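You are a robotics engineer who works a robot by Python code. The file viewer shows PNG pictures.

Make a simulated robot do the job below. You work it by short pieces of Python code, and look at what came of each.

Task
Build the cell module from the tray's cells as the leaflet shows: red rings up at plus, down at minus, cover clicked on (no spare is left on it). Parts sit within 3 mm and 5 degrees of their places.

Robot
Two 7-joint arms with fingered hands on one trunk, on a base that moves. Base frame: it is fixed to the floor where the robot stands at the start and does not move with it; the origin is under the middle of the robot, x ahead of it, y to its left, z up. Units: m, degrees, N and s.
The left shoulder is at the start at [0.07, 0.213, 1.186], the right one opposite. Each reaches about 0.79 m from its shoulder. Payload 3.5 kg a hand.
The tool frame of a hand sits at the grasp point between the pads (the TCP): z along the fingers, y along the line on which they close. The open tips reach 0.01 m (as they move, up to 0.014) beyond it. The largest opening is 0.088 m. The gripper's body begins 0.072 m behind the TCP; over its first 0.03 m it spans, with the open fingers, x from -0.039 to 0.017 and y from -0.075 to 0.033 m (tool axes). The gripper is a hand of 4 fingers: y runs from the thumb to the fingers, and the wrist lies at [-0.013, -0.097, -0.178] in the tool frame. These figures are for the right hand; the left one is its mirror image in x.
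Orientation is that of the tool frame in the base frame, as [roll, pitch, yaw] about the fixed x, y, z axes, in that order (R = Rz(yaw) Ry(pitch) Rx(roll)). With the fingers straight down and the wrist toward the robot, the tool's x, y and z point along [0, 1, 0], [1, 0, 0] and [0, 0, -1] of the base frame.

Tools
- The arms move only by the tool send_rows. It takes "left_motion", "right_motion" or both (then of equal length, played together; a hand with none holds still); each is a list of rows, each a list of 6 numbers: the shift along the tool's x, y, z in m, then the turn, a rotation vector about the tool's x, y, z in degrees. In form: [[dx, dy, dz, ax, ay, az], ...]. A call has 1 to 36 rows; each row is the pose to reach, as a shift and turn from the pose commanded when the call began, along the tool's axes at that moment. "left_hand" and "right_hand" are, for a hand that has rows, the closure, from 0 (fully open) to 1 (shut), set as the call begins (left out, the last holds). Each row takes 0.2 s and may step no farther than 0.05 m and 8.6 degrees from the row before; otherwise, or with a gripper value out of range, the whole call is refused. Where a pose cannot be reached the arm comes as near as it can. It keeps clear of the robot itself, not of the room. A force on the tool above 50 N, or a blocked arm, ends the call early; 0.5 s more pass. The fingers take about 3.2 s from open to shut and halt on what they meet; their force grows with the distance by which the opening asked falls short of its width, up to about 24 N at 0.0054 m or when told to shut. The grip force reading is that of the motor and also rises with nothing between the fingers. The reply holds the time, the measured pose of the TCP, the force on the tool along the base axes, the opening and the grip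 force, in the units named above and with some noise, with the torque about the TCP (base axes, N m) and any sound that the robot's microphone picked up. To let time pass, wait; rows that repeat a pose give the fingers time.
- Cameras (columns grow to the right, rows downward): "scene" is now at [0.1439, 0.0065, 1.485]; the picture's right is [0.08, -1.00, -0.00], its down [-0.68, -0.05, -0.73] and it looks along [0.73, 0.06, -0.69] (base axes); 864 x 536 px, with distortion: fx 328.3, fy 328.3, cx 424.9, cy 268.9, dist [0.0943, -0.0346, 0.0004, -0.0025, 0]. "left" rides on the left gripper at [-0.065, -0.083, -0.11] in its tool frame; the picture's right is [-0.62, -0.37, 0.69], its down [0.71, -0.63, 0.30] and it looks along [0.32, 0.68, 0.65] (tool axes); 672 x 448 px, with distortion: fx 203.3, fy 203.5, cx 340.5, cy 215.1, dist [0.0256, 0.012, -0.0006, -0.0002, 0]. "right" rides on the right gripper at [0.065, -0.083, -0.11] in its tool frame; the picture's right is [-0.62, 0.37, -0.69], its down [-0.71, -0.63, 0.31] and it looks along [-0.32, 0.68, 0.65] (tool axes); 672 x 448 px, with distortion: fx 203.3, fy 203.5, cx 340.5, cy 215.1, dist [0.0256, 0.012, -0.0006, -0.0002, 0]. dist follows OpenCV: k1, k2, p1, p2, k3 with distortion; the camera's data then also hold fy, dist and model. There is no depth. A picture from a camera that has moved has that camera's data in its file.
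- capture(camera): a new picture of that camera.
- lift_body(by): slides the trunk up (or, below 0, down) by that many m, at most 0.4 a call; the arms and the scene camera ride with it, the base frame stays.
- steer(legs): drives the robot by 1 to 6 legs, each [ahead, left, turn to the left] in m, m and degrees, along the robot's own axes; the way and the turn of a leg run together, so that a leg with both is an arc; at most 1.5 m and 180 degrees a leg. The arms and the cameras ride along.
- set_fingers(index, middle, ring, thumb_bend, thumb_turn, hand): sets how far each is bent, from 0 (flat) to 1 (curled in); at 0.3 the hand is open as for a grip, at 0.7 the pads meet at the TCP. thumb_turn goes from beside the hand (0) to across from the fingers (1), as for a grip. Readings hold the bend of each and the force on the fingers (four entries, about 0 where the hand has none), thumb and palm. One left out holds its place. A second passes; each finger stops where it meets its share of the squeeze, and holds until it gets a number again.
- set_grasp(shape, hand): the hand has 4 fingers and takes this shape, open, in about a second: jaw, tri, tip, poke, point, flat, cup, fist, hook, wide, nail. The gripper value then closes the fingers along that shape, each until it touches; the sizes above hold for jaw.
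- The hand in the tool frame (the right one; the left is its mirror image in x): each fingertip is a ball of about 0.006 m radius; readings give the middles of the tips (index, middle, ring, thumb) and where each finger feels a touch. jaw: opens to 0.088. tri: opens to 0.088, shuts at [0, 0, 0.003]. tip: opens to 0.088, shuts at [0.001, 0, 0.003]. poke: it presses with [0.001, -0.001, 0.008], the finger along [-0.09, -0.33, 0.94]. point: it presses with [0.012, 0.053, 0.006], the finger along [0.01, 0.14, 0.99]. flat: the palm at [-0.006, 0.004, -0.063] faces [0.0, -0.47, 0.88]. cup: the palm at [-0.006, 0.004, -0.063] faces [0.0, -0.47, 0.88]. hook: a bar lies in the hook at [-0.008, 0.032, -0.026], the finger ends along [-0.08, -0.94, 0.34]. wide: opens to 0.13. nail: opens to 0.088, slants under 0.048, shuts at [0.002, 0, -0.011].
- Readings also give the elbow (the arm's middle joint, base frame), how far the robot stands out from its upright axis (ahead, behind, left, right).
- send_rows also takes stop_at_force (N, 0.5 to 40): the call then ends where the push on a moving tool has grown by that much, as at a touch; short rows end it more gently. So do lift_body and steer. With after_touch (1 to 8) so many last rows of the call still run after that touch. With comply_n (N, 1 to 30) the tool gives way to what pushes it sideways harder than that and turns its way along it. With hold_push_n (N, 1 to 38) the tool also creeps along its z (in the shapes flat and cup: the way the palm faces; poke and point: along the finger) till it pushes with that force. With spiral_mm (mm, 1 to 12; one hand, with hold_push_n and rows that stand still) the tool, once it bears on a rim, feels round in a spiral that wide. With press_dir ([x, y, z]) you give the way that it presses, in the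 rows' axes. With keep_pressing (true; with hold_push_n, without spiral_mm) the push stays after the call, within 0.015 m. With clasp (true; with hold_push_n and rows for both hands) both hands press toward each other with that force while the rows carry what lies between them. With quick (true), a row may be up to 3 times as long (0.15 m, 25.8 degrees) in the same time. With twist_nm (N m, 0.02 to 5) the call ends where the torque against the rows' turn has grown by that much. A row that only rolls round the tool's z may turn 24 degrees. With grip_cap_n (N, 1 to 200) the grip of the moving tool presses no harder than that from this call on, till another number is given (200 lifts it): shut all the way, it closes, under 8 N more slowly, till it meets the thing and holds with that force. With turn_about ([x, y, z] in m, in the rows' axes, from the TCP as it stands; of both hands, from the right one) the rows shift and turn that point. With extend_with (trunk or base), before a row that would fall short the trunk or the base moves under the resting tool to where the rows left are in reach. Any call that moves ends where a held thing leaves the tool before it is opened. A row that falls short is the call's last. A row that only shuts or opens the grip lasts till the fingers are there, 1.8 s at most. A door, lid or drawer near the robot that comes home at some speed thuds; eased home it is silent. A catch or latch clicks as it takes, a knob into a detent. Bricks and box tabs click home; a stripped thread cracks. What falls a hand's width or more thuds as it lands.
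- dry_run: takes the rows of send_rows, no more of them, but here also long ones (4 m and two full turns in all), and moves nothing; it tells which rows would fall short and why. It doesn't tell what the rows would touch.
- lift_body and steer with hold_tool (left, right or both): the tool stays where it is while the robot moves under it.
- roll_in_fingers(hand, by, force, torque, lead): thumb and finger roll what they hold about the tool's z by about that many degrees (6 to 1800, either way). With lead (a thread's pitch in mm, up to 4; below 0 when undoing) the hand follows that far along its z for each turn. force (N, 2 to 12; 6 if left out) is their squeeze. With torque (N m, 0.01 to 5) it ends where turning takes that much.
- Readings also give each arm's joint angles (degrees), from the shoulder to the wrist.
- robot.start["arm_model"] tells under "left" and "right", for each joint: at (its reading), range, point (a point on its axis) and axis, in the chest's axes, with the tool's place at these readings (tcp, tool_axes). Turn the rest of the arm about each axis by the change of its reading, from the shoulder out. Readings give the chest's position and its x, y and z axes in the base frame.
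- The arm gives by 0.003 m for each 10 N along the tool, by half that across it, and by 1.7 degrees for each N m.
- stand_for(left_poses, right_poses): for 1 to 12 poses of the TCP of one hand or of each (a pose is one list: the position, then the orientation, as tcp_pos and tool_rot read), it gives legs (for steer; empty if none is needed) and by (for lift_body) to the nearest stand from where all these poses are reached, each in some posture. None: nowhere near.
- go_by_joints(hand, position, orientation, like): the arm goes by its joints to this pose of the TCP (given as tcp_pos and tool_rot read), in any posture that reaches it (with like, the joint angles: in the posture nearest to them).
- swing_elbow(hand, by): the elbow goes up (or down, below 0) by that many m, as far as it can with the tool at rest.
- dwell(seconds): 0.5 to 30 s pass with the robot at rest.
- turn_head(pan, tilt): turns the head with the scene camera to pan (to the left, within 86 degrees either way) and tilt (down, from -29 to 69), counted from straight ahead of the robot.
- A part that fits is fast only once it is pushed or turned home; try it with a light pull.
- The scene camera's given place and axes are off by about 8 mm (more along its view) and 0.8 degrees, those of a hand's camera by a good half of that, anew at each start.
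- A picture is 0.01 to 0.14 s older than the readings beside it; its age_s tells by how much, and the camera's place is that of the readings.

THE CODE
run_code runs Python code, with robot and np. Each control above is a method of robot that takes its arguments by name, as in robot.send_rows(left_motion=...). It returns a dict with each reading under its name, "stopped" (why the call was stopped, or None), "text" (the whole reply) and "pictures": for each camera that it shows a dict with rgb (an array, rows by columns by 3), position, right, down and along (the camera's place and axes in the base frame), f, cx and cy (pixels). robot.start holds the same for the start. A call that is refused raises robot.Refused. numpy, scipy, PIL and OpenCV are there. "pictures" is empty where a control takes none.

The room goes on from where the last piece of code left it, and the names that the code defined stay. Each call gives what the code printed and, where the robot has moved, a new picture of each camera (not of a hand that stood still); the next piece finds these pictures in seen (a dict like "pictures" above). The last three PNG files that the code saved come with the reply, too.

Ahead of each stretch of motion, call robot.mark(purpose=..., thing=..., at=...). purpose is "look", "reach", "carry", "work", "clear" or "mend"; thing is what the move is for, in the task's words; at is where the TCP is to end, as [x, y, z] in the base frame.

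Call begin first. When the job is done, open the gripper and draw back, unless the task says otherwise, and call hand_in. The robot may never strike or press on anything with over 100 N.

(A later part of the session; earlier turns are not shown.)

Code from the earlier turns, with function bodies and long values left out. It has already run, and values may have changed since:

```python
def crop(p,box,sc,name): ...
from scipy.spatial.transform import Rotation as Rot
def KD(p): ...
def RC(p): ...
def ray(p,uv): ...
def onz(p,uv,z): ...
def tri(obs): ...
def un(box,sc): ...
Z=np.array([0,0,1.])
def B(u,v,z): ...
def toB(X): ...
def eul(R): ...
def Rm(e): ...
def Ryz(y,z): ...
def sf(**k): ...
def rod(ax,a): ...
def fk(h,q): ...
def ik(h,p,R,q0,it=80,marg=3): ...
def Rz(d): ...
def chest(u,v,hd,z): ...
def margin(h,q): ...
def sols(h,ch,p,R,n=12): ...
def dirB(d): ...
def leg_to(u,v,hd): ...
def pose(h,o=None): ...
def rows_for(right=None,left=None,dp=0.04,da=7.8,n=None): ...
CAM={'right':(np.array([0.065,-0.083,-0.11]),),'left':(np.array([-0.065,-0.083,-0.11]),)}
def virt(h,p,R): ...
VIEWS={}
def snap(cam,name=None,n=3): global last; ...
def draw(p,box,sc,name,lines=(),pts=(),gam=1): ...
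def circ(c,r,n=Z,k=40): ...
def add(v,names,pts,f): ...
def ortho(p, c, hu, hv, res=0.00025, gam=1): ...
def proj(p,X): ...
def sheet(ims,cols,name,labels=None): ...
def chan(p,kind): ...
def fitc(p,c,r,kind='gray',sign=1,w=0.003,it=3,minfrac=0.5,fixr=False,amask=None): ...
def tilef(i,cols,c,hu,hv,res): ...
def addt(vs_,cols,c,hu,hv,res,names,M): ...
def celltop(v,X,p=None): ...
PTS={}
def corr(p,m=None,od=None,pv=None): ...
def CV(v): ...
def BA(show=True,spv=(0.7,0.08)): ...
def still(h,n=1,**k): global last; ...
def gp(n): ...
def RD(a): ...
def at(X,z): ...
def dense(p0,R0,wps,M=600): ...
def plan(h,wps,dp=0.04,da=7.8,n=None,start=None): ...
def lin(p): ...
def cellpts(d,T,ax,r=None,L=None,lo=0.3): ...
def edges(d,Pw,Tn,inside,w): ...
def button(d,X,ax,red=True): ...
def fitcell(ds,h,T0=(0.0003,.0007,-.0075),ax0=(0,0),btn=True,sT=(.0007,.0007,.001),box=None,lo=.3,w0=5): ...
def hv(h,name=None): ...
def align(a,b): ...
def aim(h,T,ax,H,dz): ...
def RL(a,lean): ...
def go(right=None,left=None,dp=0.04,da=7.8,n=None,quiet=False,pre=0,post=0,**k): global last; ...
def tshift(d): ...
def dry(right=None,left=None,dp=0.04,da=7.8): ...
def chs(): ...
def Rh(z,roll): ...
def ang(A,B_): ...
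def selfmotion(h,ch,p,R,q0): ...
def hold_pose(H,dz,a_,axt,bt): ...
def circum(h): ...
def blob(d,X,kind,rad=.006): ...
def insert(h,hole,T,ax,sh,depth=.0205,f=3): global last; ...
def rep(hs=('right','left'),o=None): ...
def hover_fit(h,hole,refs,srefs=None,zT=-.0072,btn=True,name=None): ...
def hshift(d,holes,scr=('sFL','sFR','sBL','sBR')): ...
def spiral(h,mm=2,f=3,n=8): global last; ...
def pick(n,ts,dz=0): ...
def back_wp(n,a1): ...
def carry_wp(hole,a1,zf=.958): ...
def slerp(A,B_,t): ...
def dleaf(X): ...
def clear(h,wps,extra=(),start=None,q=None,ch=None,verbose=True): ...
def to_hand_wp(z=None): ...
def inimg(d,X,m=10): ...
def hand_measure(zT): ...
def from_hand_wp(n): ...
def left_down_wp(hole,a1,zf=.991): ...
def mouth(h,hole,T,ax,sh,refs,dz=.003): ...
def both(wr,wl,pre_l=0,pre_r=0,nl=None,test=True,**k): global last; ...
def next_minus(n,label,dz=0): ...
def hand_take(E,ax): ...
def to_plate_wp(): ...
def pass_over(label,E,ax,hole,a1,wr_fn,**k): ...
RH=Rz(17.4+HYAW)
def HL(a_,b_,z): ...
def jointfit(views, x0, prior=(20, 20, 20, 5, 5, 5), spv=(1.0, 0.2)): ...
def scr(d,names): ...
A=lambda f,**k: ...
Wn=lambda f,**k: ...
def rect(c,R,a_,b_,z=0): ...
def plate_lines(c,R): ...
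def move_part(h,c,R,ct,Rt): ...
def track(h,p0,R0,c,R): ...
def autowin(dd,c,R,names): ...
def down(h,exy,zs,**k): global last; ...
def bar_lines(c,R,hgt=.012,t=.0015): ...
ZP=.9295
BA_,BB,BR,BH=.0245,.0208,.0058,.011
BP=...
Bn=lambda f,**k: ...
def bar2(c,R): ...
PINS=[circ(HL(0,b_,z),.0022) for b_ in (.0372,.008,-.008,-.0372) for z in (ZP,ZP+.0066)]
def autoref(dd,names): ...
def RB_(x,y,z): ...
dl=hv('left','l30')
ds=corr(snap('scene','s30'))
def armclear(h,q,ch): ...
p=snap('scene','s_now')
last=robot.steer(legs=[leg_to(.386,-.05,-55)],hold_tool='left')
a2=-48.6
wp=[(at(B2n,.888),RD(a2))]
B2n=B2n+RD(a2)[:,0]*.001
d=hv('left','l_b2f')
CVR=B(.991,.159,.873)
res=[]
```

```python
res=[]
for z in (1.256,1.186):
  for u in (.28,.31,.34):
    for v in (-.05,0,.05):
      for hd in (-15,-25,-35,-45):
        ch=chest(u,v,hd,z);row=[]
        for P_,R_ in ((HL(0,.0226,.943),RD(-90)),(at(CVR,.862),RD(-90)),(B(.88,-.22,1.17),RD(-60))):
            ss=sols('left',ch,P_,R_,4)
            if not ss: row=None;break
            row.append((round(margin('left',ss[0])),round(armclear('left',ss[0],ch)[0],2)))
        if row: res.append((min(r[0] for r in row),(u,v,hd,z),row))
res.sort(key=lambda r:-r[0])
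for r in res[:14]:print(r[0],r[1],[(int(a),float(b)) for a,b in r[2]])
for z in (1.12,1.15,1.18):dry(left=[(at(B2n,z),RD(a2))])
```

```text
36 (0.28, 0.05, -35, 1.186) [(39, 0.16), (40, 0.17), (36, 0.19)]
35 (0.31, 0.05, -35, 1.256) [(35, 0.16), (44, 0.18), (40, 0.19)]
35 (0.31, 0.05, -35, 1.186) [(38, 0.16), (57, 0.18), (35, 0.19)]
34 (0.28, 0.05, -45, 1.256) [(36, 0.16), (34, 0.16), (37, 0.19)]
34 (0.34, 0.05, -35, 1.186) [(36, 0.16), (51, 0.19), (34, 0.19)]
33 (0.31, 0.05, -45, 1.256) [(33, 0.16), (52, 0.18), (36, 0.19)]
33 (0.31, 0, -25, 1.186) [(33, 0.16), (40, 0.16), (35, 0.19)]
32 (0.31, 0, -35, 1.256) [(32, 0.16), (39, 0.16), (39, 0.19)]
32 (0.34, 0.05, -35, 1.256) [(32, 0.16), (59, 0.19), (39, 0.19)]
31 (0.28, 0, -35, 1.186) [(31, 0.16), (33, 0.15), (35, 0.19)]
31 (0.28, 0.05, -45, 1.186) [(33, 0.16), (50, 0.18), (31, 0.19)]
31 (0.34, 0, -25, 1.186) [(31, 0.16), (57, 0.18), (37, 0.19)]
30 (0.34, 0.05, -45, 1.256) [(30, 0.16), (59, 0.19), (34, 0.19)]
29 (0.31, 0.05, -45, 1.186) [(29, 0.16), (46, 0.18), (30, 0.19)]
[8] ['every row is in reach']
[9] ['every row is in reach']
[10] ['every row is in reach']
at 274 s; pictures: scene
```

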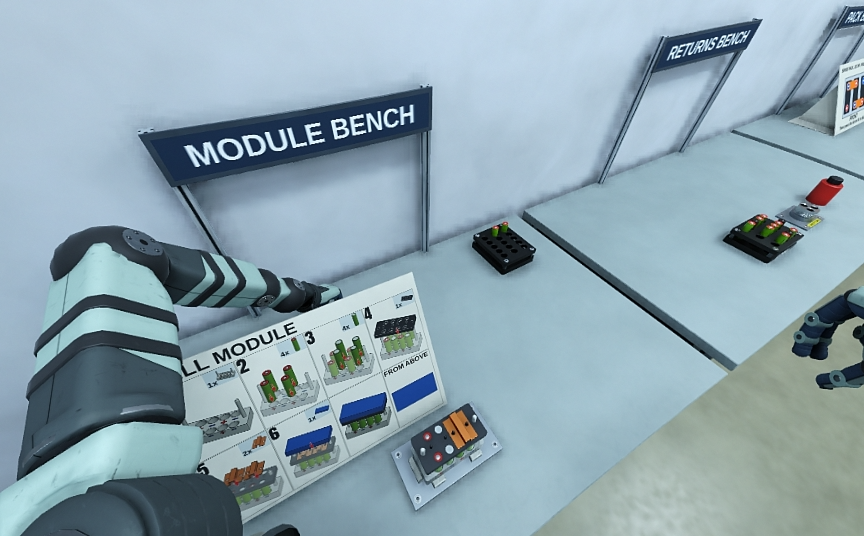

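```python
SA=(.30,.02,-35)
def ride(P,R,ch0,ch1):
    Q=ch1[1]@ch0[1].T;return ch1[0]+Q@(P-ch0[0]),Q@R
chA=chest(*SA,chs()[0][2])
Pt,Rt=ride(HL(-.005,.0226,1.04),RD(-90),chA,chs());print(toB(Pt),toB(Rt[:,1]))
EXB=[((sx*.024,sy*.02,.011),.003) for sx in(1,-1) for sy in (1,-1)]
wp=[(at(B2n,.90),RD(a2),.02),(B(1.05,-.23,1.06),RD(-55)),(B(.89,-.40,1.15),RD(-80)),(Pt,Rt)]
dry(left=wp);clear('left',wp,extra=EXB)
def trace(h,wps):
    p0,R0=pose(h);q=np.array(last[h+'_joint angles']);c,Rc=chs();mx=np.array([1 if h=='right' else -1,1,1])
    for i,rw in enumerate(plan(h,wps)):
        p=p0+R0@rw[:3];R=R0@Rot.from_rotvec(rw[3:],degrees=True).as_matrix();q,e=ik(h,Rc.T@(p-c),Rc.T@R,q,marg=8);a,pts=armclear(h,q,(c,Rc))
        print(i,np.round(toB(p),3),np.round(q),round(e,4),'arm',round(a,3),'tcp',round(dleaf(p),3),'cam',round(dleaf(p+R@CAM[h][0]),3),'elb',np.round(toB(pts[3]),2))
trace('left',wp)
```

```text
[ 0.6218 -0.4351  1.0389] [-0.3409 -0.9401 -0.0009]
[22] ['every row is in reach']
  clear of leaflet left (np.float64(0.039), 'hand6', 11) q [128.  11.  44. 113.  15.   5. -45.]
0 [ 1.063 -0.196  0.873] [110.  59.  15.  85.   2.   7. -55.] 0.0001 arm 0.094 tcp 0.124 cam 0.129 elb [0.9  0.03 1.28]
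1 [ 1.063 -0.196  0.892] [115.  60.  13.  88.   5.   7. -55.] 0.0 arm 0.103 tcp 0.129 cam 0.127 elb [0.9  0.04 1.3 ]
2 [ 1.063 -0.197  0.923] [124.  61.  11.  91.  10.   6. -56.] 0.0 arm 0.115 tcp 0.14 cam 0.111 elb [0.89 0.05 1.31]
3 [ 1.061 -0.202  0.961] [133.  62.   9.  94.  16.   4. -57.] 0.0 arm 0.128 tcp 0.161 cam 0.091 elb [0.89 0.06 1.33]
4 [ 1.058 -0.21   0.998] [141.  61.   7.  96.  21.   1. -57.] 0.0 arm 0.142 tcp 0.186 cam 0.077 elb [0.88 0.07 1.35]
5 [ 1.054 -0.22   1.035] [147.  59.   7.  97.  25.  -3. -57.] 0.0 arm 0.156 tcp 0.193 cam 0.079 elb [0.87 0.07 1.37]
6 [ 1.047 -0.236  1.069] [149.  56.   9.  96.  27.  -7. -56.] 0.0 arm 0.167 tcp 0.174 cam 0.092 elb [0.86 0.06 1.39]
7 [ 1.03  -0.263  1.092] [149.  52.  12.  96.  28. -10. -54.] 0.0 arm 0.17 tcp 0.153 cam 0.101 elb [0.86 0.05 1.4 ]
8 [ 1.01  -0.291  1.108] [148.  48.  15.  96.  28. -12. -53.] 0.0 arm 0.17 tcp 0.132 cam 0.108 elb [0.85 0.03 1.41]
9 [ 0.988 -0.319  1.122] [146.  44.  19.  96.  27. -13. -51.] 0.0 arm 0.169 tcp 0.109 cam 0.117 elb [0.85 0.01 1.42]
10 [ 0.964 -0.347  1.134] [145.  41.  22.  96.  27. -15. -49.] 0.0 arm 0.169 tcp 0.088 cam 0.128 elb [ 0.84 -0.01  1.43]
11 [ 0.937 -0.372  1.143] [144.  37.  25.  95.  26. -16. -48.] 0.0 arm 0.169 tcp 0.074 cam 0.14 elb [ 0.84 -0.02  1.44]
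12 [ 0.905 -0.394  1.149] [143.  34.  28.  96.  25. -17. -47.] 0.0 arm 0.169 tcp 0.073 cam 0.153 elb [ 0.83 -0.04  1.44]
13 [ 0.869 -0.406  1.149] [143.  32.  30.  99.  25. -16. -47.] 0.0 arm 0.167 tcp 0.08 cam 0.166 elb [ 0.82 -0.05  1.45]
14 [ 0.832 -0.414  1.143] [142.  30.  33. 102.  23. -15. -47.] 0.0 arm 0.166 tcp 0.097 cam 0.179 elb [ 0.82 -0.06  1.45]
15 [ 0.795 -0.421  1.132] [141.  28.  35. 105.  22. -12. -46.] 0.0 arm 0.167 tcp 0.119 cam 0.193 elb [ 0.81 -0.07  1.45]
16 [ 0.76  -0.426  1.119] [139.  25.  37. 108.  20. -10. -46.] 0.0 arm 0.172 tcp 0.139 cam 0.209 elb [ 0.81 -0.08  1.45]
17 [ 0.725 -0.43   1.102] [137.  23.  39. 110.  19.  -6. -45.] 0.0 arm 0.181 tcp 0.159 cam 0.225 elb [ 0.8  -0.1   1.45]
18 [ 0.691 -0.433  1.084] [134.  19.  41. 112.  18.  -3. -45.] 0.0 arm 0.194 tcp 0.177 cam 0.24 elb [ 0.79 -0.12  1.44]
19 [ 0.659 -0.434  1.064] [131.  16.  42. 113.  17.   1. -45.] 0.0 arm 0.21 tcp 0.193 cam 0.254 elb [ 0.79 -0.14  1.43]
20 [ 0.635 -0.435  1.048] [129.  13.  43. 113.  16.   3. -45.] 0.0 arm 0.221 tcp 0.204 cam 0.263 elb [ 0.78 -0.16  1.42]
21 [ 0.622 -0.435  1.039] [128.  11.  44. 113.  15.   5. -45.] 0.0 arm 0.226 tcp 0.21 cam 0.267 elb [ 0.77 -0.17  1.42]
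at 274 s; pictures: scene
```

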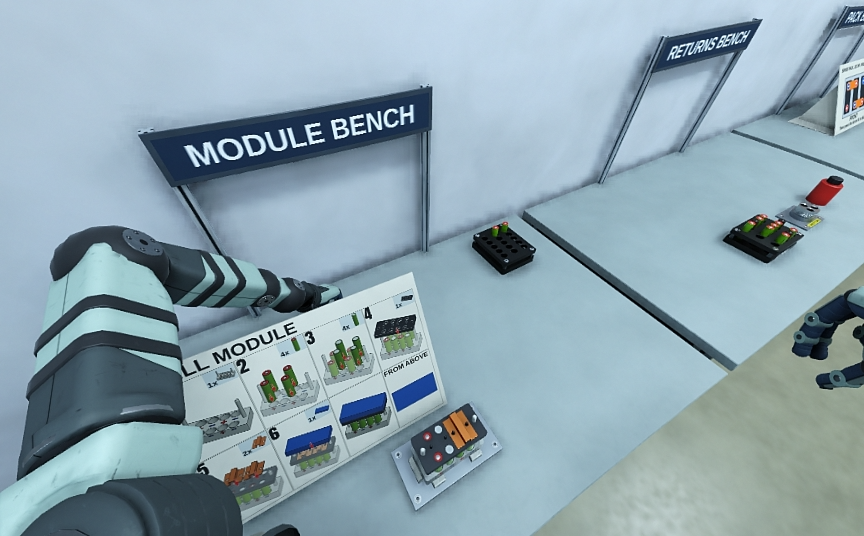

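```python
wp=[(at(B2n,.90),RD(a2),.02),(B(1.05,-.23,1.065),RD(-55)),(B(.89,-.405,1.16),RD(-80)),(Pt,Rt)]
assert dry(left=wp) and clear('left',wp,extra=EXB)>.03
go(left=wp)
assert not last['stopped'] and np.linalg.norm(pose('left')[0]-Pt)<.01
print(armclear('left',np.array(last['left_joint angles']),chs())[0],armclear('left',np.array(last['left_joint angles']),chA)[0],toB(last['left_elbow']))
assert armclear('left',np.array(last['left_joint angles']),chA)[0]>.1
last=robot.steer(legs=[leg_to(*SA)]);print(last['stopped']);rep();print(last['robot x, y, heading'],toB(chs()[0]))
```

```text
[22] ['every row is in reach']
  clear of leaflet left (np.float64(0.047), 'cam', 4) q [128.  11.  44. 113.  15.   5. -45.]
t 280.0  {'left_touch': [[-0.009, 0.0046, 0.0036], [0.0064, 0.0047, 0.0037], None, [-0.0003, -0.007, 0.002]]} chestz 1.2543
  left [ 0.6241 -0.4359  1.041 ] y [-0.34 -0.94 -0.  ] z [-0.005  0.002 -1.   ] F [ 0.5 -0.1 -0.1] open 0.0069 ff [6.1, 7.5, 0.0, 0.1, 13.7, 0.0] q [130, 10, 42, 114, 13, 4, -44]
0.2256399606165868 0.21936529645468858 [ 0.7688 -0.1634  1.4297]
None
t 282.0  {'left_touch': [[-0.0083, 0.0047, 0.0029], [0.0076, 0.005, 0.0025], None, [0.0003, -0.0068, 0.002]]} chestz 1.2554
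  right [ 0.5348 -0.42    1.26  ] y [ 0.906 -0.423  0.003] z [ 0.004  0.    -1.   ] F [ 0.8  0.2 -0.2] open 0.0168 ff [0.0, 0.0, 0.0, 0.1, 0.1, 0.0] q [164, 50, 51, 120, 65, -18, -32]
  left [ 0.6545 -0.2594  1.0408] y [ 0.002 -1.    -0.002] z [-0.003  0.002 -1.   ] F [-1.   0.6 -0.3] open 0.0065 ff [6.0, 7.2, 0.0, 0.0, 13.1, 0.0] q [130, 10, 42, 114, 13, 4, -44]
[0.2825, 0.1141, -17.7] [0.3025 0.0192 1.2554]
at 282 s; pictures: scene, right, left
```

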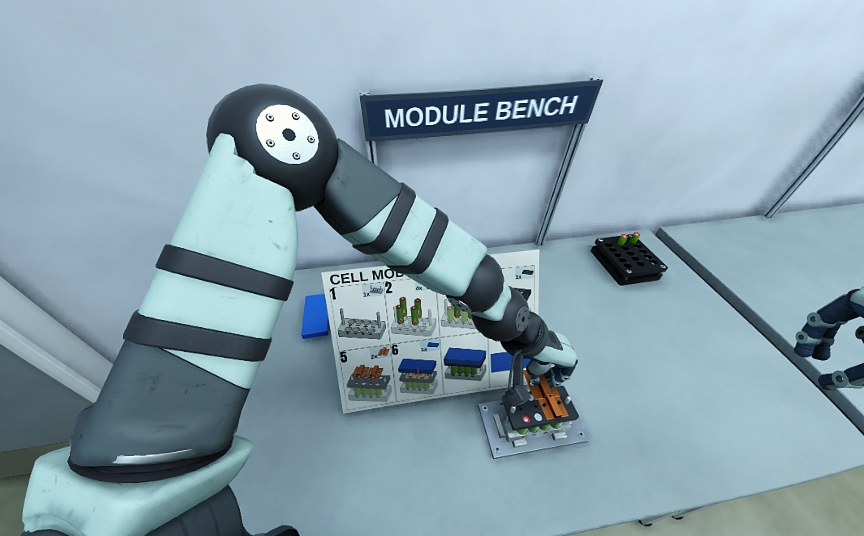

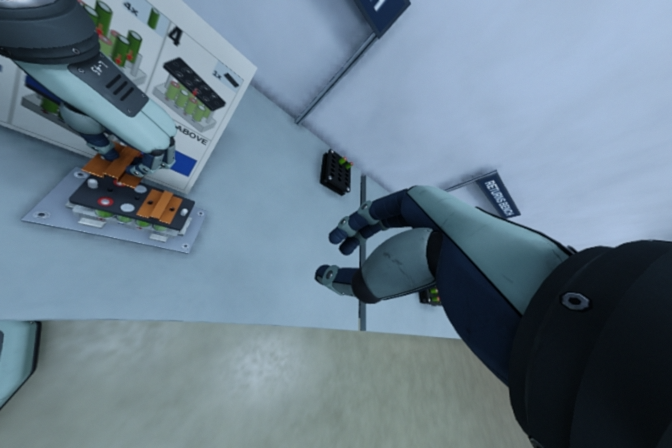

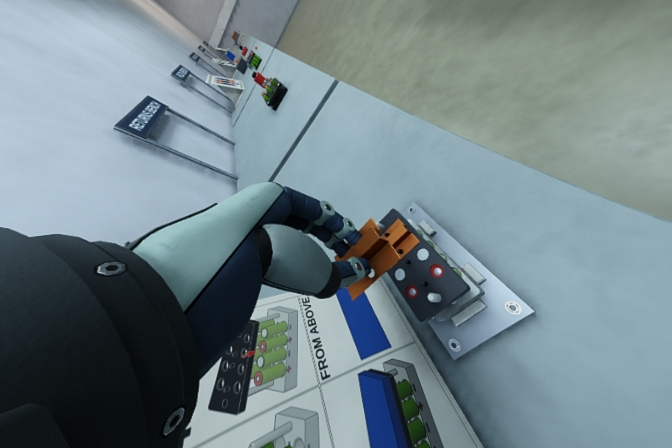

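```python
print({k:np.round(RH.T@(v-HL(0,0,0))*1e3,1).tolist() for k,v in PTS.items()});print(BP,BA_,BB,BR,BH);print([np.round(RH.T@(v-HL(0,0,0))*1e3,1) for v in PINS])
dl=hv('left','l_b2g');dr=hv('right','r_b2g');ds=corr(snap('scene','s_b2g'))
p,R=pose('left');cb=p-.011*Z;Rb=RH@Rz(3.)
def lines_all(cb,Rb): return bar2(cb,Rb)
allp=[v for k,v in PTS.items() if np.linalg.norm((v-HL(0,0,.9)))<.15]
draw(dl,(320,190,550,380),5,'l.png',lines=bar2(cb,Rb),pts=allp,gam=.8)
draw(dr,(10,130,220,270),6,'r.png',lines=bar2(cb,Rb),pts=allp,gam=.8)
draw(ds,(465,350,605,470),8,'s.png',lines=bar2(cb,Rb),pts=allp,gam=.8)
```

```text
{'A0': [341.7, -453.2, 923.5], 'A1': [364.2, -452.9, 923.5], 'A2': [386.6, -452.5, 923.5], 'A3': [409.0, -452.1, 923.5], 'A4': [431.4, -451.6, 923.6], 'B0': [342.2, -491.4, 923.2], 'B1': [364.7, -491.3, 923.0], 'B2': [387.2, -490.9, 923.1], 'B3': [409.7, -490.7, 923.0], 'B4': [432.2, -490.0, 923.4], 'plus1': [0.2, 33.6, 882.3], 'sFL': [-37.4, 84.3, 861.2], 'sFR': [-37.6, -84.0, 861.0], 'sBR': [38.3, -83.9, 861.5], 'postL': [0.0, 53.0, 944.7], 'postR': [-0.2, -53.3, 944.6], 'hF0': [-18.0, 34.0, 881.4], 'hK0': [18.1, 33.8, 881.3], 'hF1': [-18.0, 11.4, 881.2], 'hK1': [18.2, 11.4, 881.2], 'hF2': [-17.9, -11.1, 881.5], 'hK2': [18.0, -11.1, 881.6], 'hF3': [-18.0, -33.7, 881.3], 'sBL': [38.3, 84.1, 861.5], 'hK3': [18.1, -33.5, 881.3], 'tpL': [290.3, -161.7, 862.7], 'tpR': [291.6, -268.0, 862.8], 'tBL': [453.2, -402.3, 897.4], 'tFL': [318.5, -404.2, 897.7], 'tFR': [319.7, -502.6, 897.7], 'th0': [341.1, -415.1, 896.1], 'th4': [430.9, -413.4, 896.0], 'b1K': [163.1, -182.2, 854.6], 'b1F': [135.2, -174.4, 854.0], 'leafTR': [224.8, -52.4, 1115.0], 'leafBR': [74.1, -48.8, 856.6], 'leafBL': [82.4, 372.0, 855.2], 'xend': [-87.9, 61.8, 1097.9], 'xtop': [-36.7, 23.6, 1098.8], 'cF0':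 [-18.0, 33.8, 927.2], 'cF1': [-18.0, 11.3, 927.2], 'cF2': [-18.0, -11.3, 927.2], 'cF3': [-18.0, -33.8, 927.2], 'cK0': [18.0, 33.8, 927.2], 'cK1': [18.0, 11.3, 927.2], 'cK2': [18.0, -11.3, 927.2], 'cK3': [18.0, -33.8, 927.2], 'wF0': [-18.0, 33.8, 929.5], 'wF1': [-18.0, 11.3, 929.5], 'wF2': [-18.0, -11.3, 929.5], 'wF3': [-18.0, -33.8, 929.5], 'wK0': [18.0, 33.8, 929.5], 'wK1': [18.0, 11.3, 929.5], 'wK2': [18.0, -11.3, 929.5], 'wK3': [18.0, -33.8, 929.5]}
{'FR': (-0.0245, -0.0208, 0), 'FL': (-0.0245, 0.0208, 0), 'KR': (0.0245, -0.0208, 0), 'KL': (0.0245, 0.0208, 0), 'rFR': (-0.0245, -0.0058, 0.011), 'rFL': (-0.0245, 0.0058, 0.011), 'rKR': (0.0245, -0.0058, 0.011), 'rKL': (0.0245, 0.0058, 0.011), 'hL': (0, 0.0146, 0), 'hR': (0, -0.0146, 0), 'bFR': (-0.0245, -0.0058, 0), 'bFL': (-0.0245, 0.0058, 0)} 0.0245 0.0208 0.0058 0.011
Traceback (most recent call last):
  File "code107", line 1, in <module>
    print({k:np.round(RH.T@(v-HL(0,0,0))*1e3,1).tolist() for k,v in PTS.items()});print(BP,BA_,BB,BR,BH);print([np.round(RH.T@(v-HL(0,0,0))*1e3,1) for v in PINS])
                                                                                                                         ~~~~^^~~~~~~~~~~~~
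ValueError: matmul: Input operand 1 has a mismatch in its core dimension 0, with gufunc signature (n?,k),(k,m?)->(n?,m?) (size 40 is different from 3)
at 282 s; pictures: none, as the robot has not moved
```

```python
dl=hv('left','l_b2g');dr=hv('right','r_b2g');ds=corr(snap('scene','s_b2g'))
p,R=pose('left');cb=p-.011*Z;Rb=RH@Rz(3.)
allp=[v for k,v in PTS.items() if k[0] in 'sw' or k.startswith('post')]
draw(dl,(320,190,550,380),5,'l.png',lines=bar2(cb,Rb),pts=allp,gam=.8)
draw(dr,(10,130,220,270),6,'r.png',lines=bar2(cb,Rb),pts=allp,gam=.8)
draw(ds,(465,350,605,470),8,'s.png',lines=bar2(cb,Rb),pts=allp,gam=.8)
```

```text
at 282 s; pictures: l.png, r.png, s.png
```

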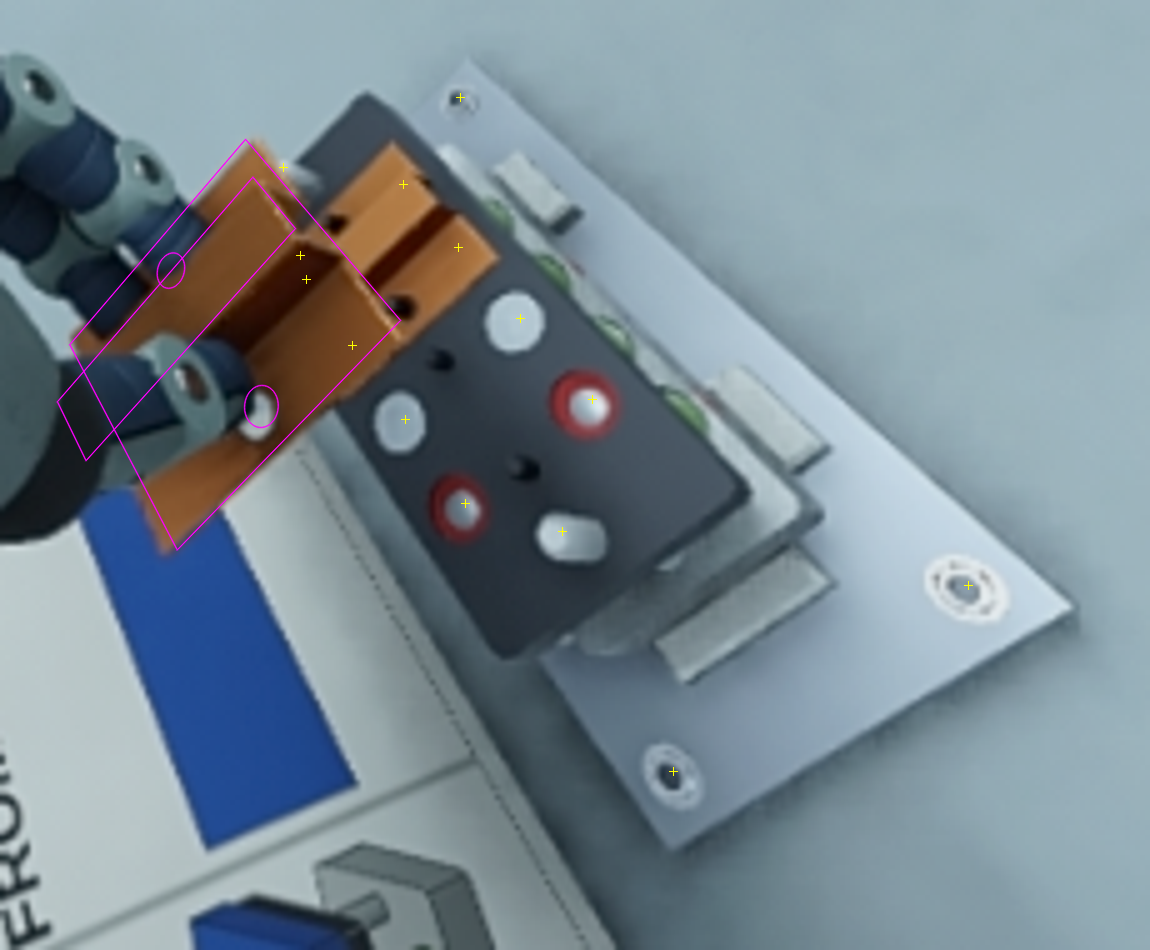

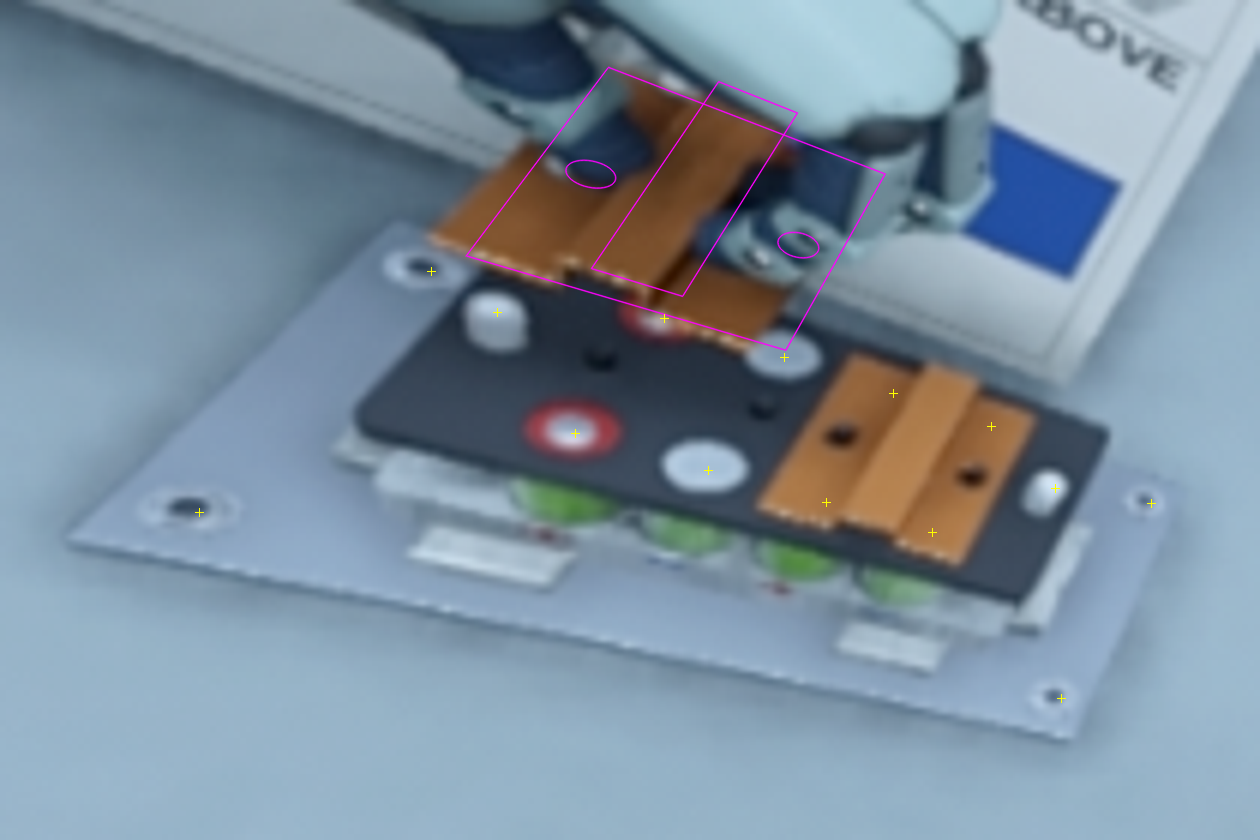

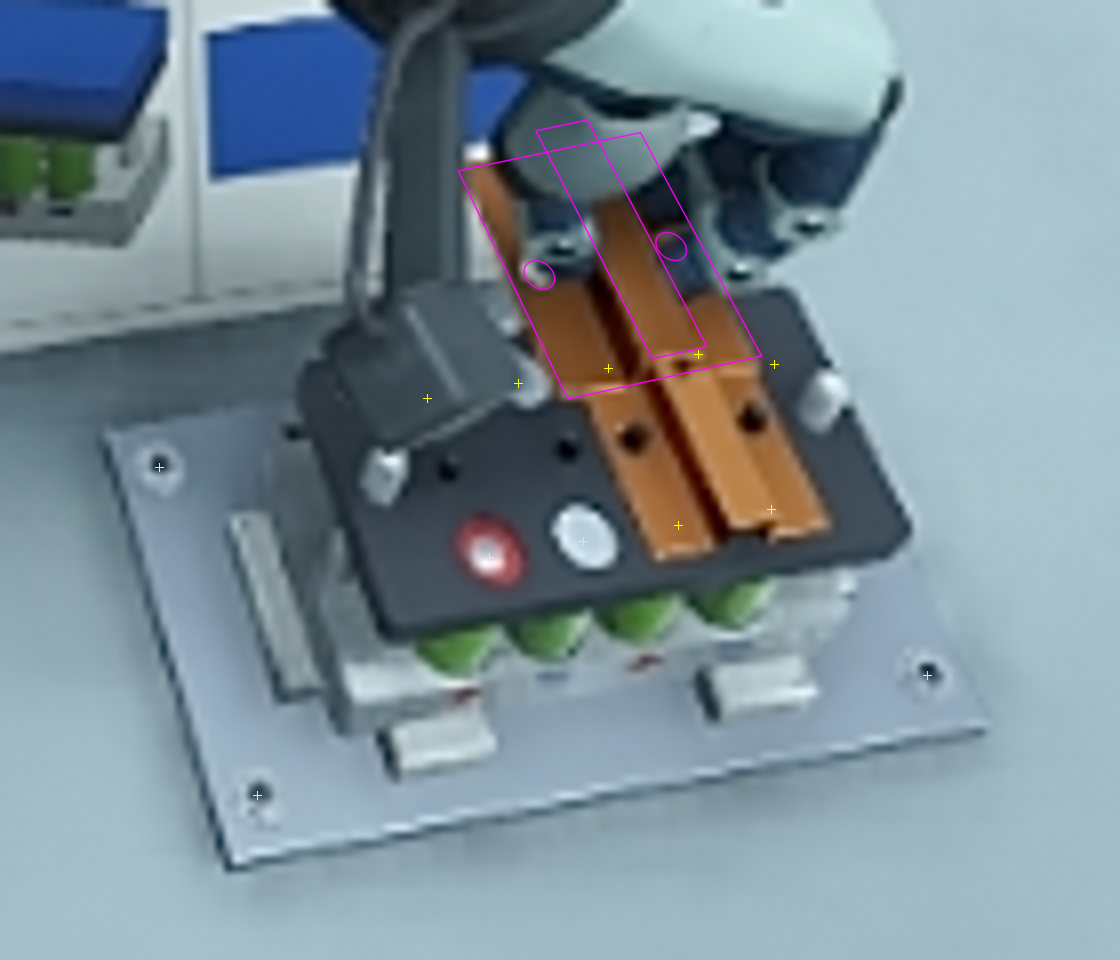

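```python
fl=un((320,190,550,380),5);fr=un((10,130,220,270),6);fs=un((465,350,605,470),8)
LBAR=Bn(fl,FR=(255,138),FL=(404,338),KL=(165,557),hL=(257,419),rFL=(296,236),bFL=(338,248))
views=[(dl,A(fl,sFL=(965,588),sBL=(672,776),sFR=(460,101),wF0=(584,404),wF1=(514,322),wK0=(458,508),wK1=(399,422)),LBAR),
(dr,scr(dr,['sFL','sFR','sBR'])+A(fr,sBL=(423,268),wF0=(573,429),wF1=(705,466),wK1=(783,355)),Bn(fr,FL=(431,236),FR=(752,347),rFL=(559,252),rFR=(650,281))),
(ds,scr(ds,['sFL','sFR','sBL'])+A(fs,wF0=(490,553),wF1=(584,536)),Bn(fs,FL=(558,394),FR=(757,363),rFL=(642,358),rFR=(699,348)))]
cb,Rb,cams=jointfit(views,[0,23,1030,0,0,0])
draw(cams[0],(320,190,550,380),5,'l.png',lines=bar2(cb,Rb),pts=allp,gam=.8)
p,R=pose('left');print(R.T@(cb-p))
```

```text
part [  -1.08   25.26 1032.12    0.95    1.11   -0.29] sd [0.3  0.29 0.58 0.57 0.49 0.31]
  cam [ 0.9  -0.07  0.55  0.16  0.09  0.02] refs [-0.2  0.3 -0.4  0.1 -0.8 -0.2  0.7 -0.2  0.3 -0.2  0.5 -0.1  0.3  0.1] pts [-0.3 -0.1 -0.4 -0.2  0.2 -0.  -0.2 -0.6 -0.   0.2  0.6  1.5]
  cam [-0.83  0.78 -2.16  0.11  0.34 -0.14] refs [ 0.3 -0.   0.4  0.1  0.3  0.2  0.2 -0.2 -0.3  0.  -0.2 -0.  -0.4 -0.1] pts [-0.3 -0.1  0.2 -0.3 -0.2  0.2  0.1  0.7]
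  cam [-0.03  0.43  0.09 -0.02  0.    0.08] refs [ 0.  -0.1 -0.1 -0.1  0.1 -0.1  0.   0.   0.1  0.1] pts [-0.2  0.  -0.1  0.1  0.1 -0.1  0.1  0.1]
[-0.0019 -0.0022  0.0087]
at 282 s; pictures: l.png
```

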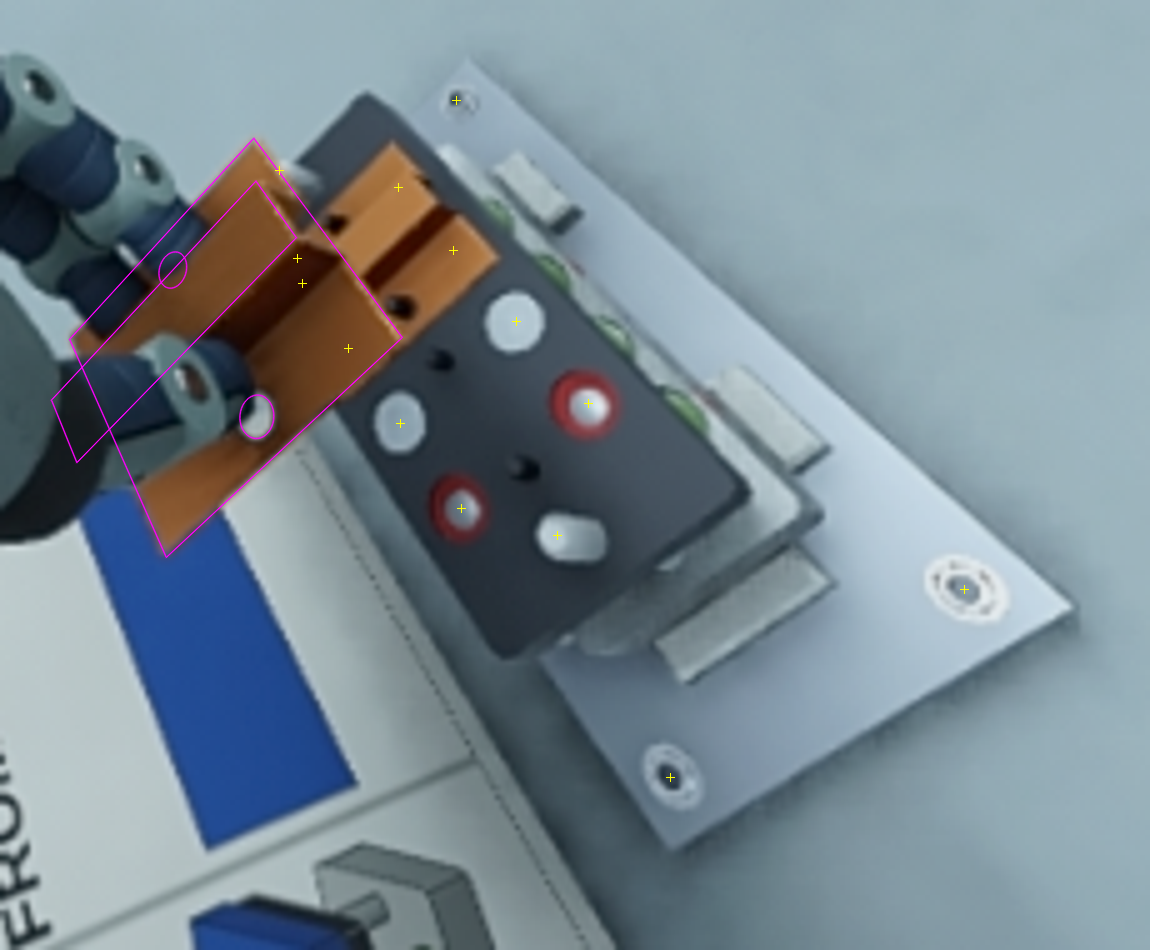

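```python
p0,R0=pose('left');rel=(R0.T@(cb-p0),R0.T@Rb)
Pt,Rt=move_part('left',cb,Rb,HL(0,.0226,ZP+.0125),RH)
wp=[(Pt+.02*Z,Rt,.03),(Pt,Rt,.012)]
assert dry(left=wp) and clear('left',wp,extra=EXB)>.02
go(left=wp)
dl=hv('left','l_b2h');dr=hv('right','r_b2h');ds=corr(snap('scene','s_b2h'))
p,R=pose('left');cb=p+R@rel[0];Rb=R@rel[1];print(RH.T@(cb-HL(0,0,0))*1e3)
draw(dl,(320,170,580,370),4.5,'l.png',lines=bar2(cb,Rb),pts=allp,gam=.8)
draw(dr,(10,130,220,270),6,'r.png',lines=bar2(cb,Rb),pts=allp,gam=.8)
draw(ds,(465,350,605,470),8,'s.png',lines=bar2(cb,Rb),pts=allp,gam=.8)
```

```text
[6] ['every row is in reach']
  clear of leaflet left (np.float64(0.081), 'hand8', 5) q [115.   6.  37. 109.   8.  15. -51.]
t 283.5  {'left_touch': [[-0.0063, 0.0053, 0.0028], [0.0072, 0.0039, 0.0032], None, [-0.0007, -0.0072, 0.0019]]} chestz 1.2556
  left [ 0.6557 -0.2634  0.9505] y [ 0.008 -1.     0.016] z [ 0.016 -0.016 -1.   ] F [ 0.7 -0.3 -0.3] open 0.0073 ff [6.5, 6.2, 0.0, 0.1, 12.8, 0.0] q [116, 6, 36, 110, 7, 16, -51]
[  0.2741  21.0274 941.7437]
at 283 s; pictures: scene, left, l.png, r.png, s.png
```

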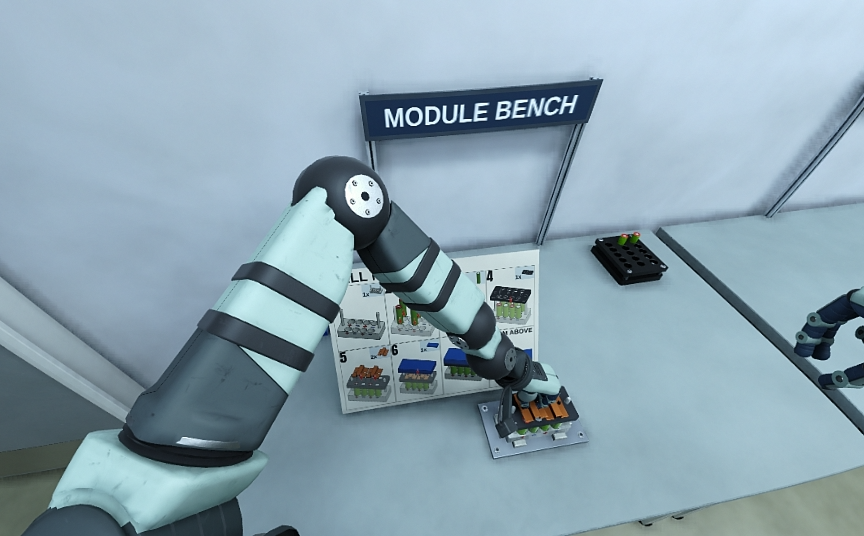

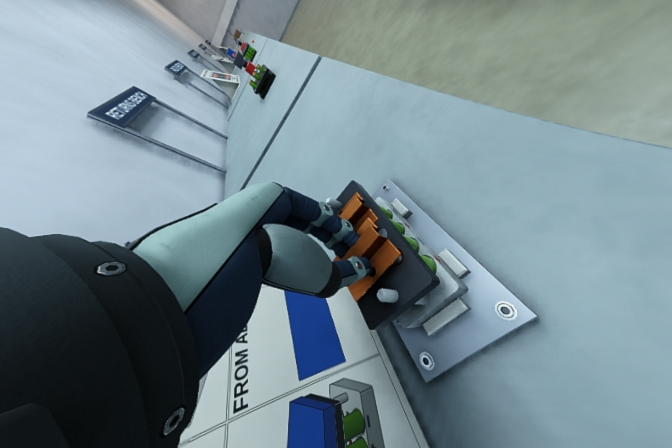

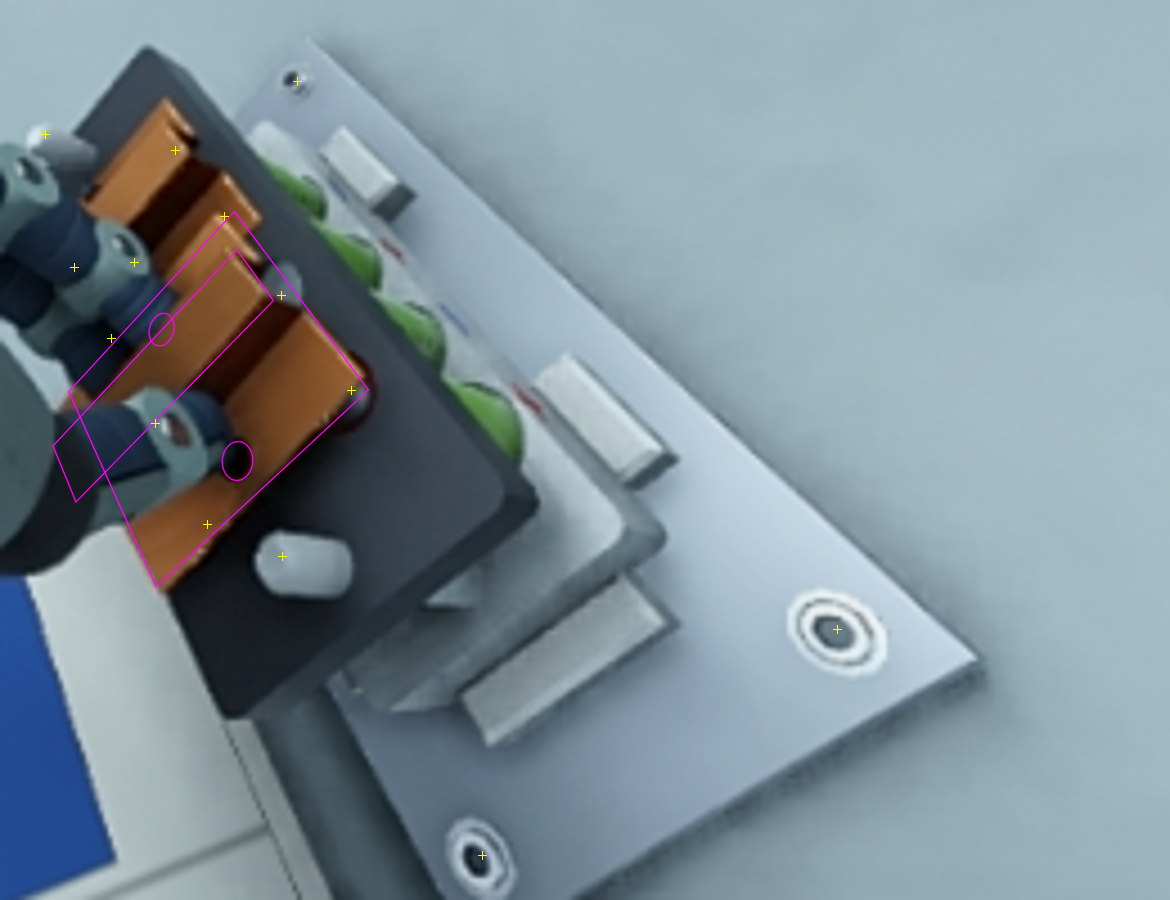

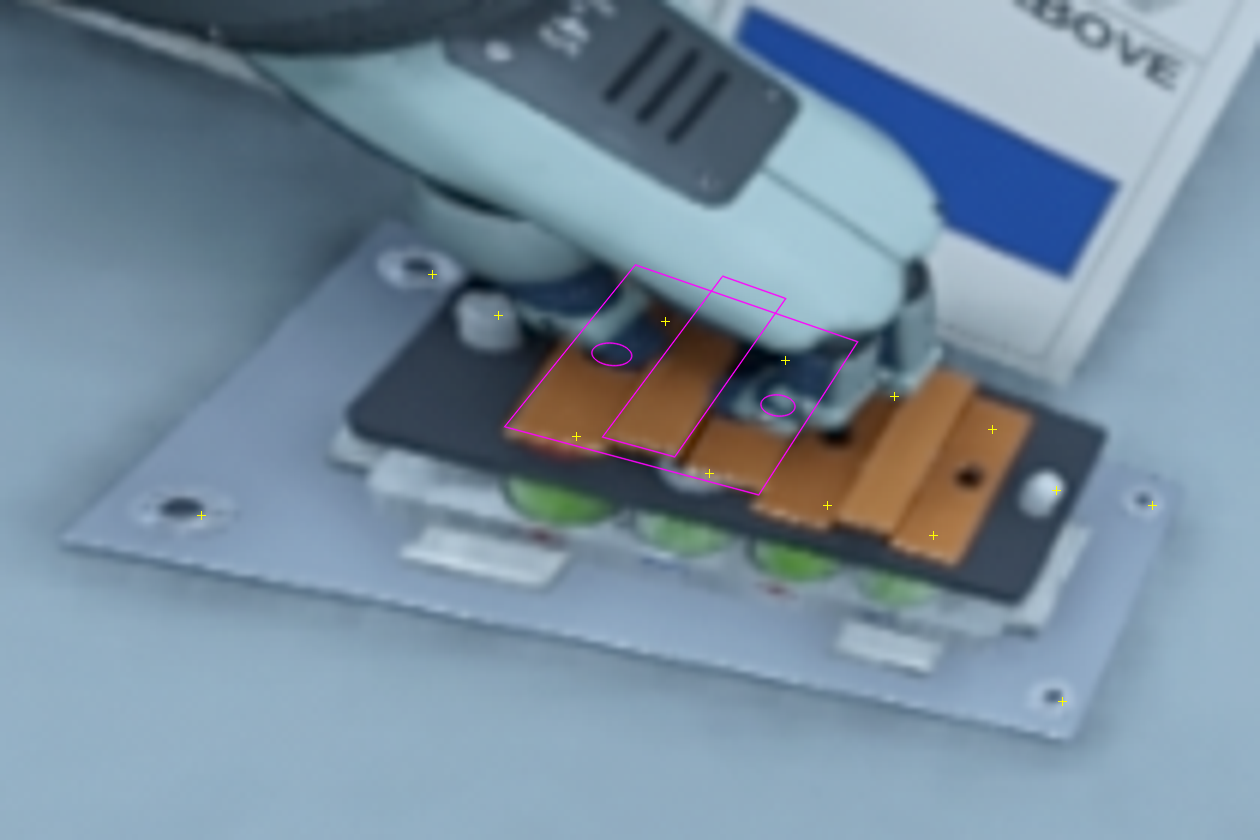

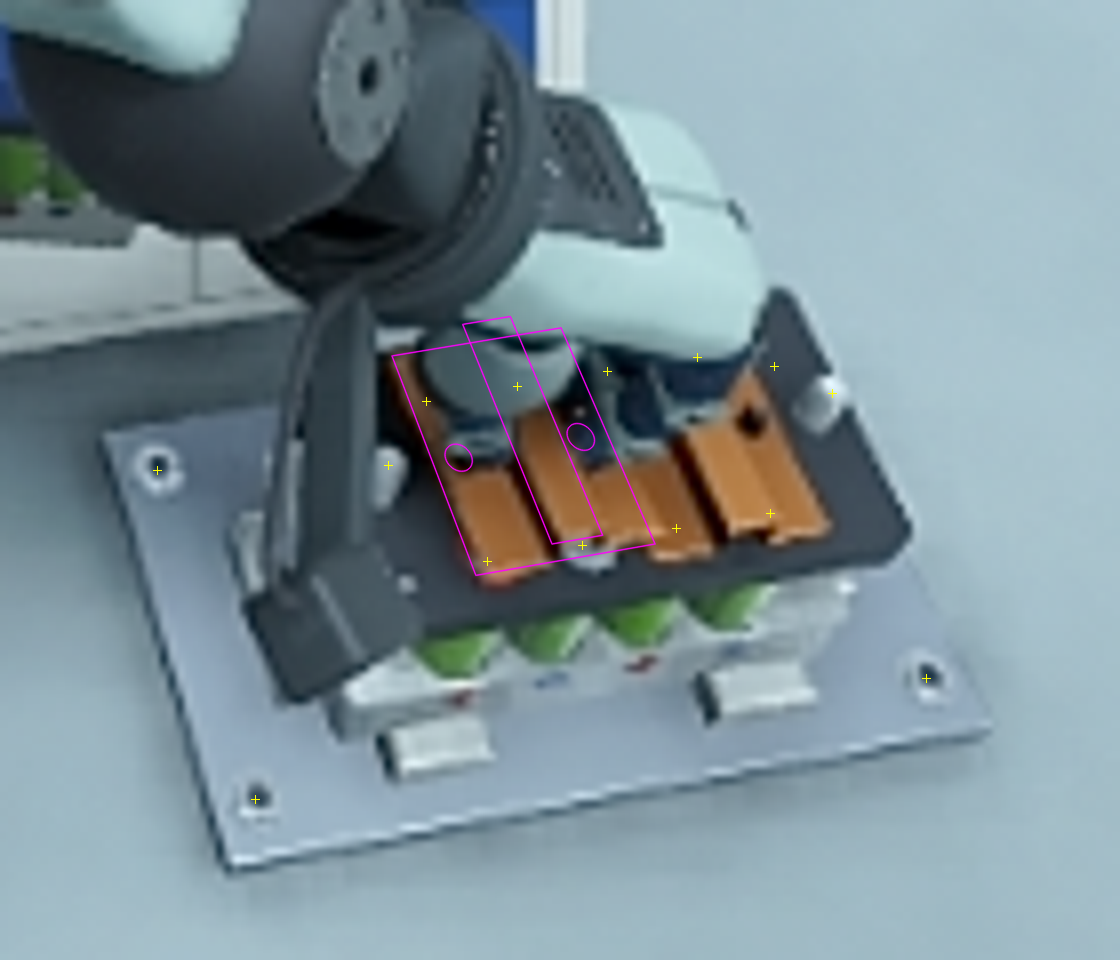

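```python
fl=un((320,170,580,370),4.5)
LBAR=Bn(fl,FR=(223,213),FL=(369,375),KL=(162,593),hL=(238,462),rFL=(270,291),rFR=(231,249))
views=[(dl,A(fl,sFL=(837,633),sBL=(480,860),sFR=(296,82)),LBAR),
(dr,scr(dr,['sFL','sFR','sBR'])+A(fr,sBL=(417,267)),Bn(fr,FL=(502,434),FR=(765,483),rFL=(606,436),rFR=(685,453))),
(ds,scr(ds,['sFL','sFR','sBL']),Bn(fs,FL=(482,582),FR=(657,535),rFL=(558,544),rFR=(606,533)))]
cb,Rb,cams=jointfit(views,[0,22,942,0,0,0])
b1=bar2(HL(0,-.0226,ZP+.0018),RH)
draw(cams[0],(325,175,425,315),8,'l.png',lines=bar2(cb,Rb)+b1+list(PINS),pts=allp,gam=.6)
draw(cams[2],(505,380,585,435),14,'s.png',lines=bar2(cb,Rb)+b1,pts=allp,gam=.8)
print(last['left_fingertips'],[o['left_fingertips'] for o in VIEWS['l_b2h']['os']] if 'left_fingertips' in VIEWS['l_b2h']['os'][0] else None)
```

```text
part [  0.86  20.73 940.59  -0.09  -1.85   4.85] sd [0.28 0.25 0.57 0.64 0.54 0.36]
  cam [ 0.62  0.4   0.86  0.12 -0.   -0.11] refs [ 0.   0.1 -0.  -0.1 -0.1 -0.2] pts [ 0.   0.6 -0.3  0.2  0.1  0.1  0.3 -0.8  0.1  0.2 -0.1 -0.5]
  cam [-0.15  0.64 -0.32 -0.08  0.27 -0.08] refs [ 0.1  0.1  0.2 -0.   0.2  0.  -0.  -0.2] pts [ 0.4 -0.7 -0.1  0.5 -0.3  0.2 -1.1  0.1]
  cam [ 0.44 -0.33 -0.11 -0.04 -0.03  0.03] refs [-0.4  0.  -0.4  0.3 -0.2  0.4] pts [ 0.4 -0.2 -0.  -0.3  0.2  0.1  0.3 -0.2]
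[[-0.0055, 0.0091, 0.003], [0.0075, 0.0078, 0.0025], [0.0215, -0.0024, -0.0553], [-0.0008, -0.0104, 0.0024]] None
at 283 s; pictures: l.png, s.png
```

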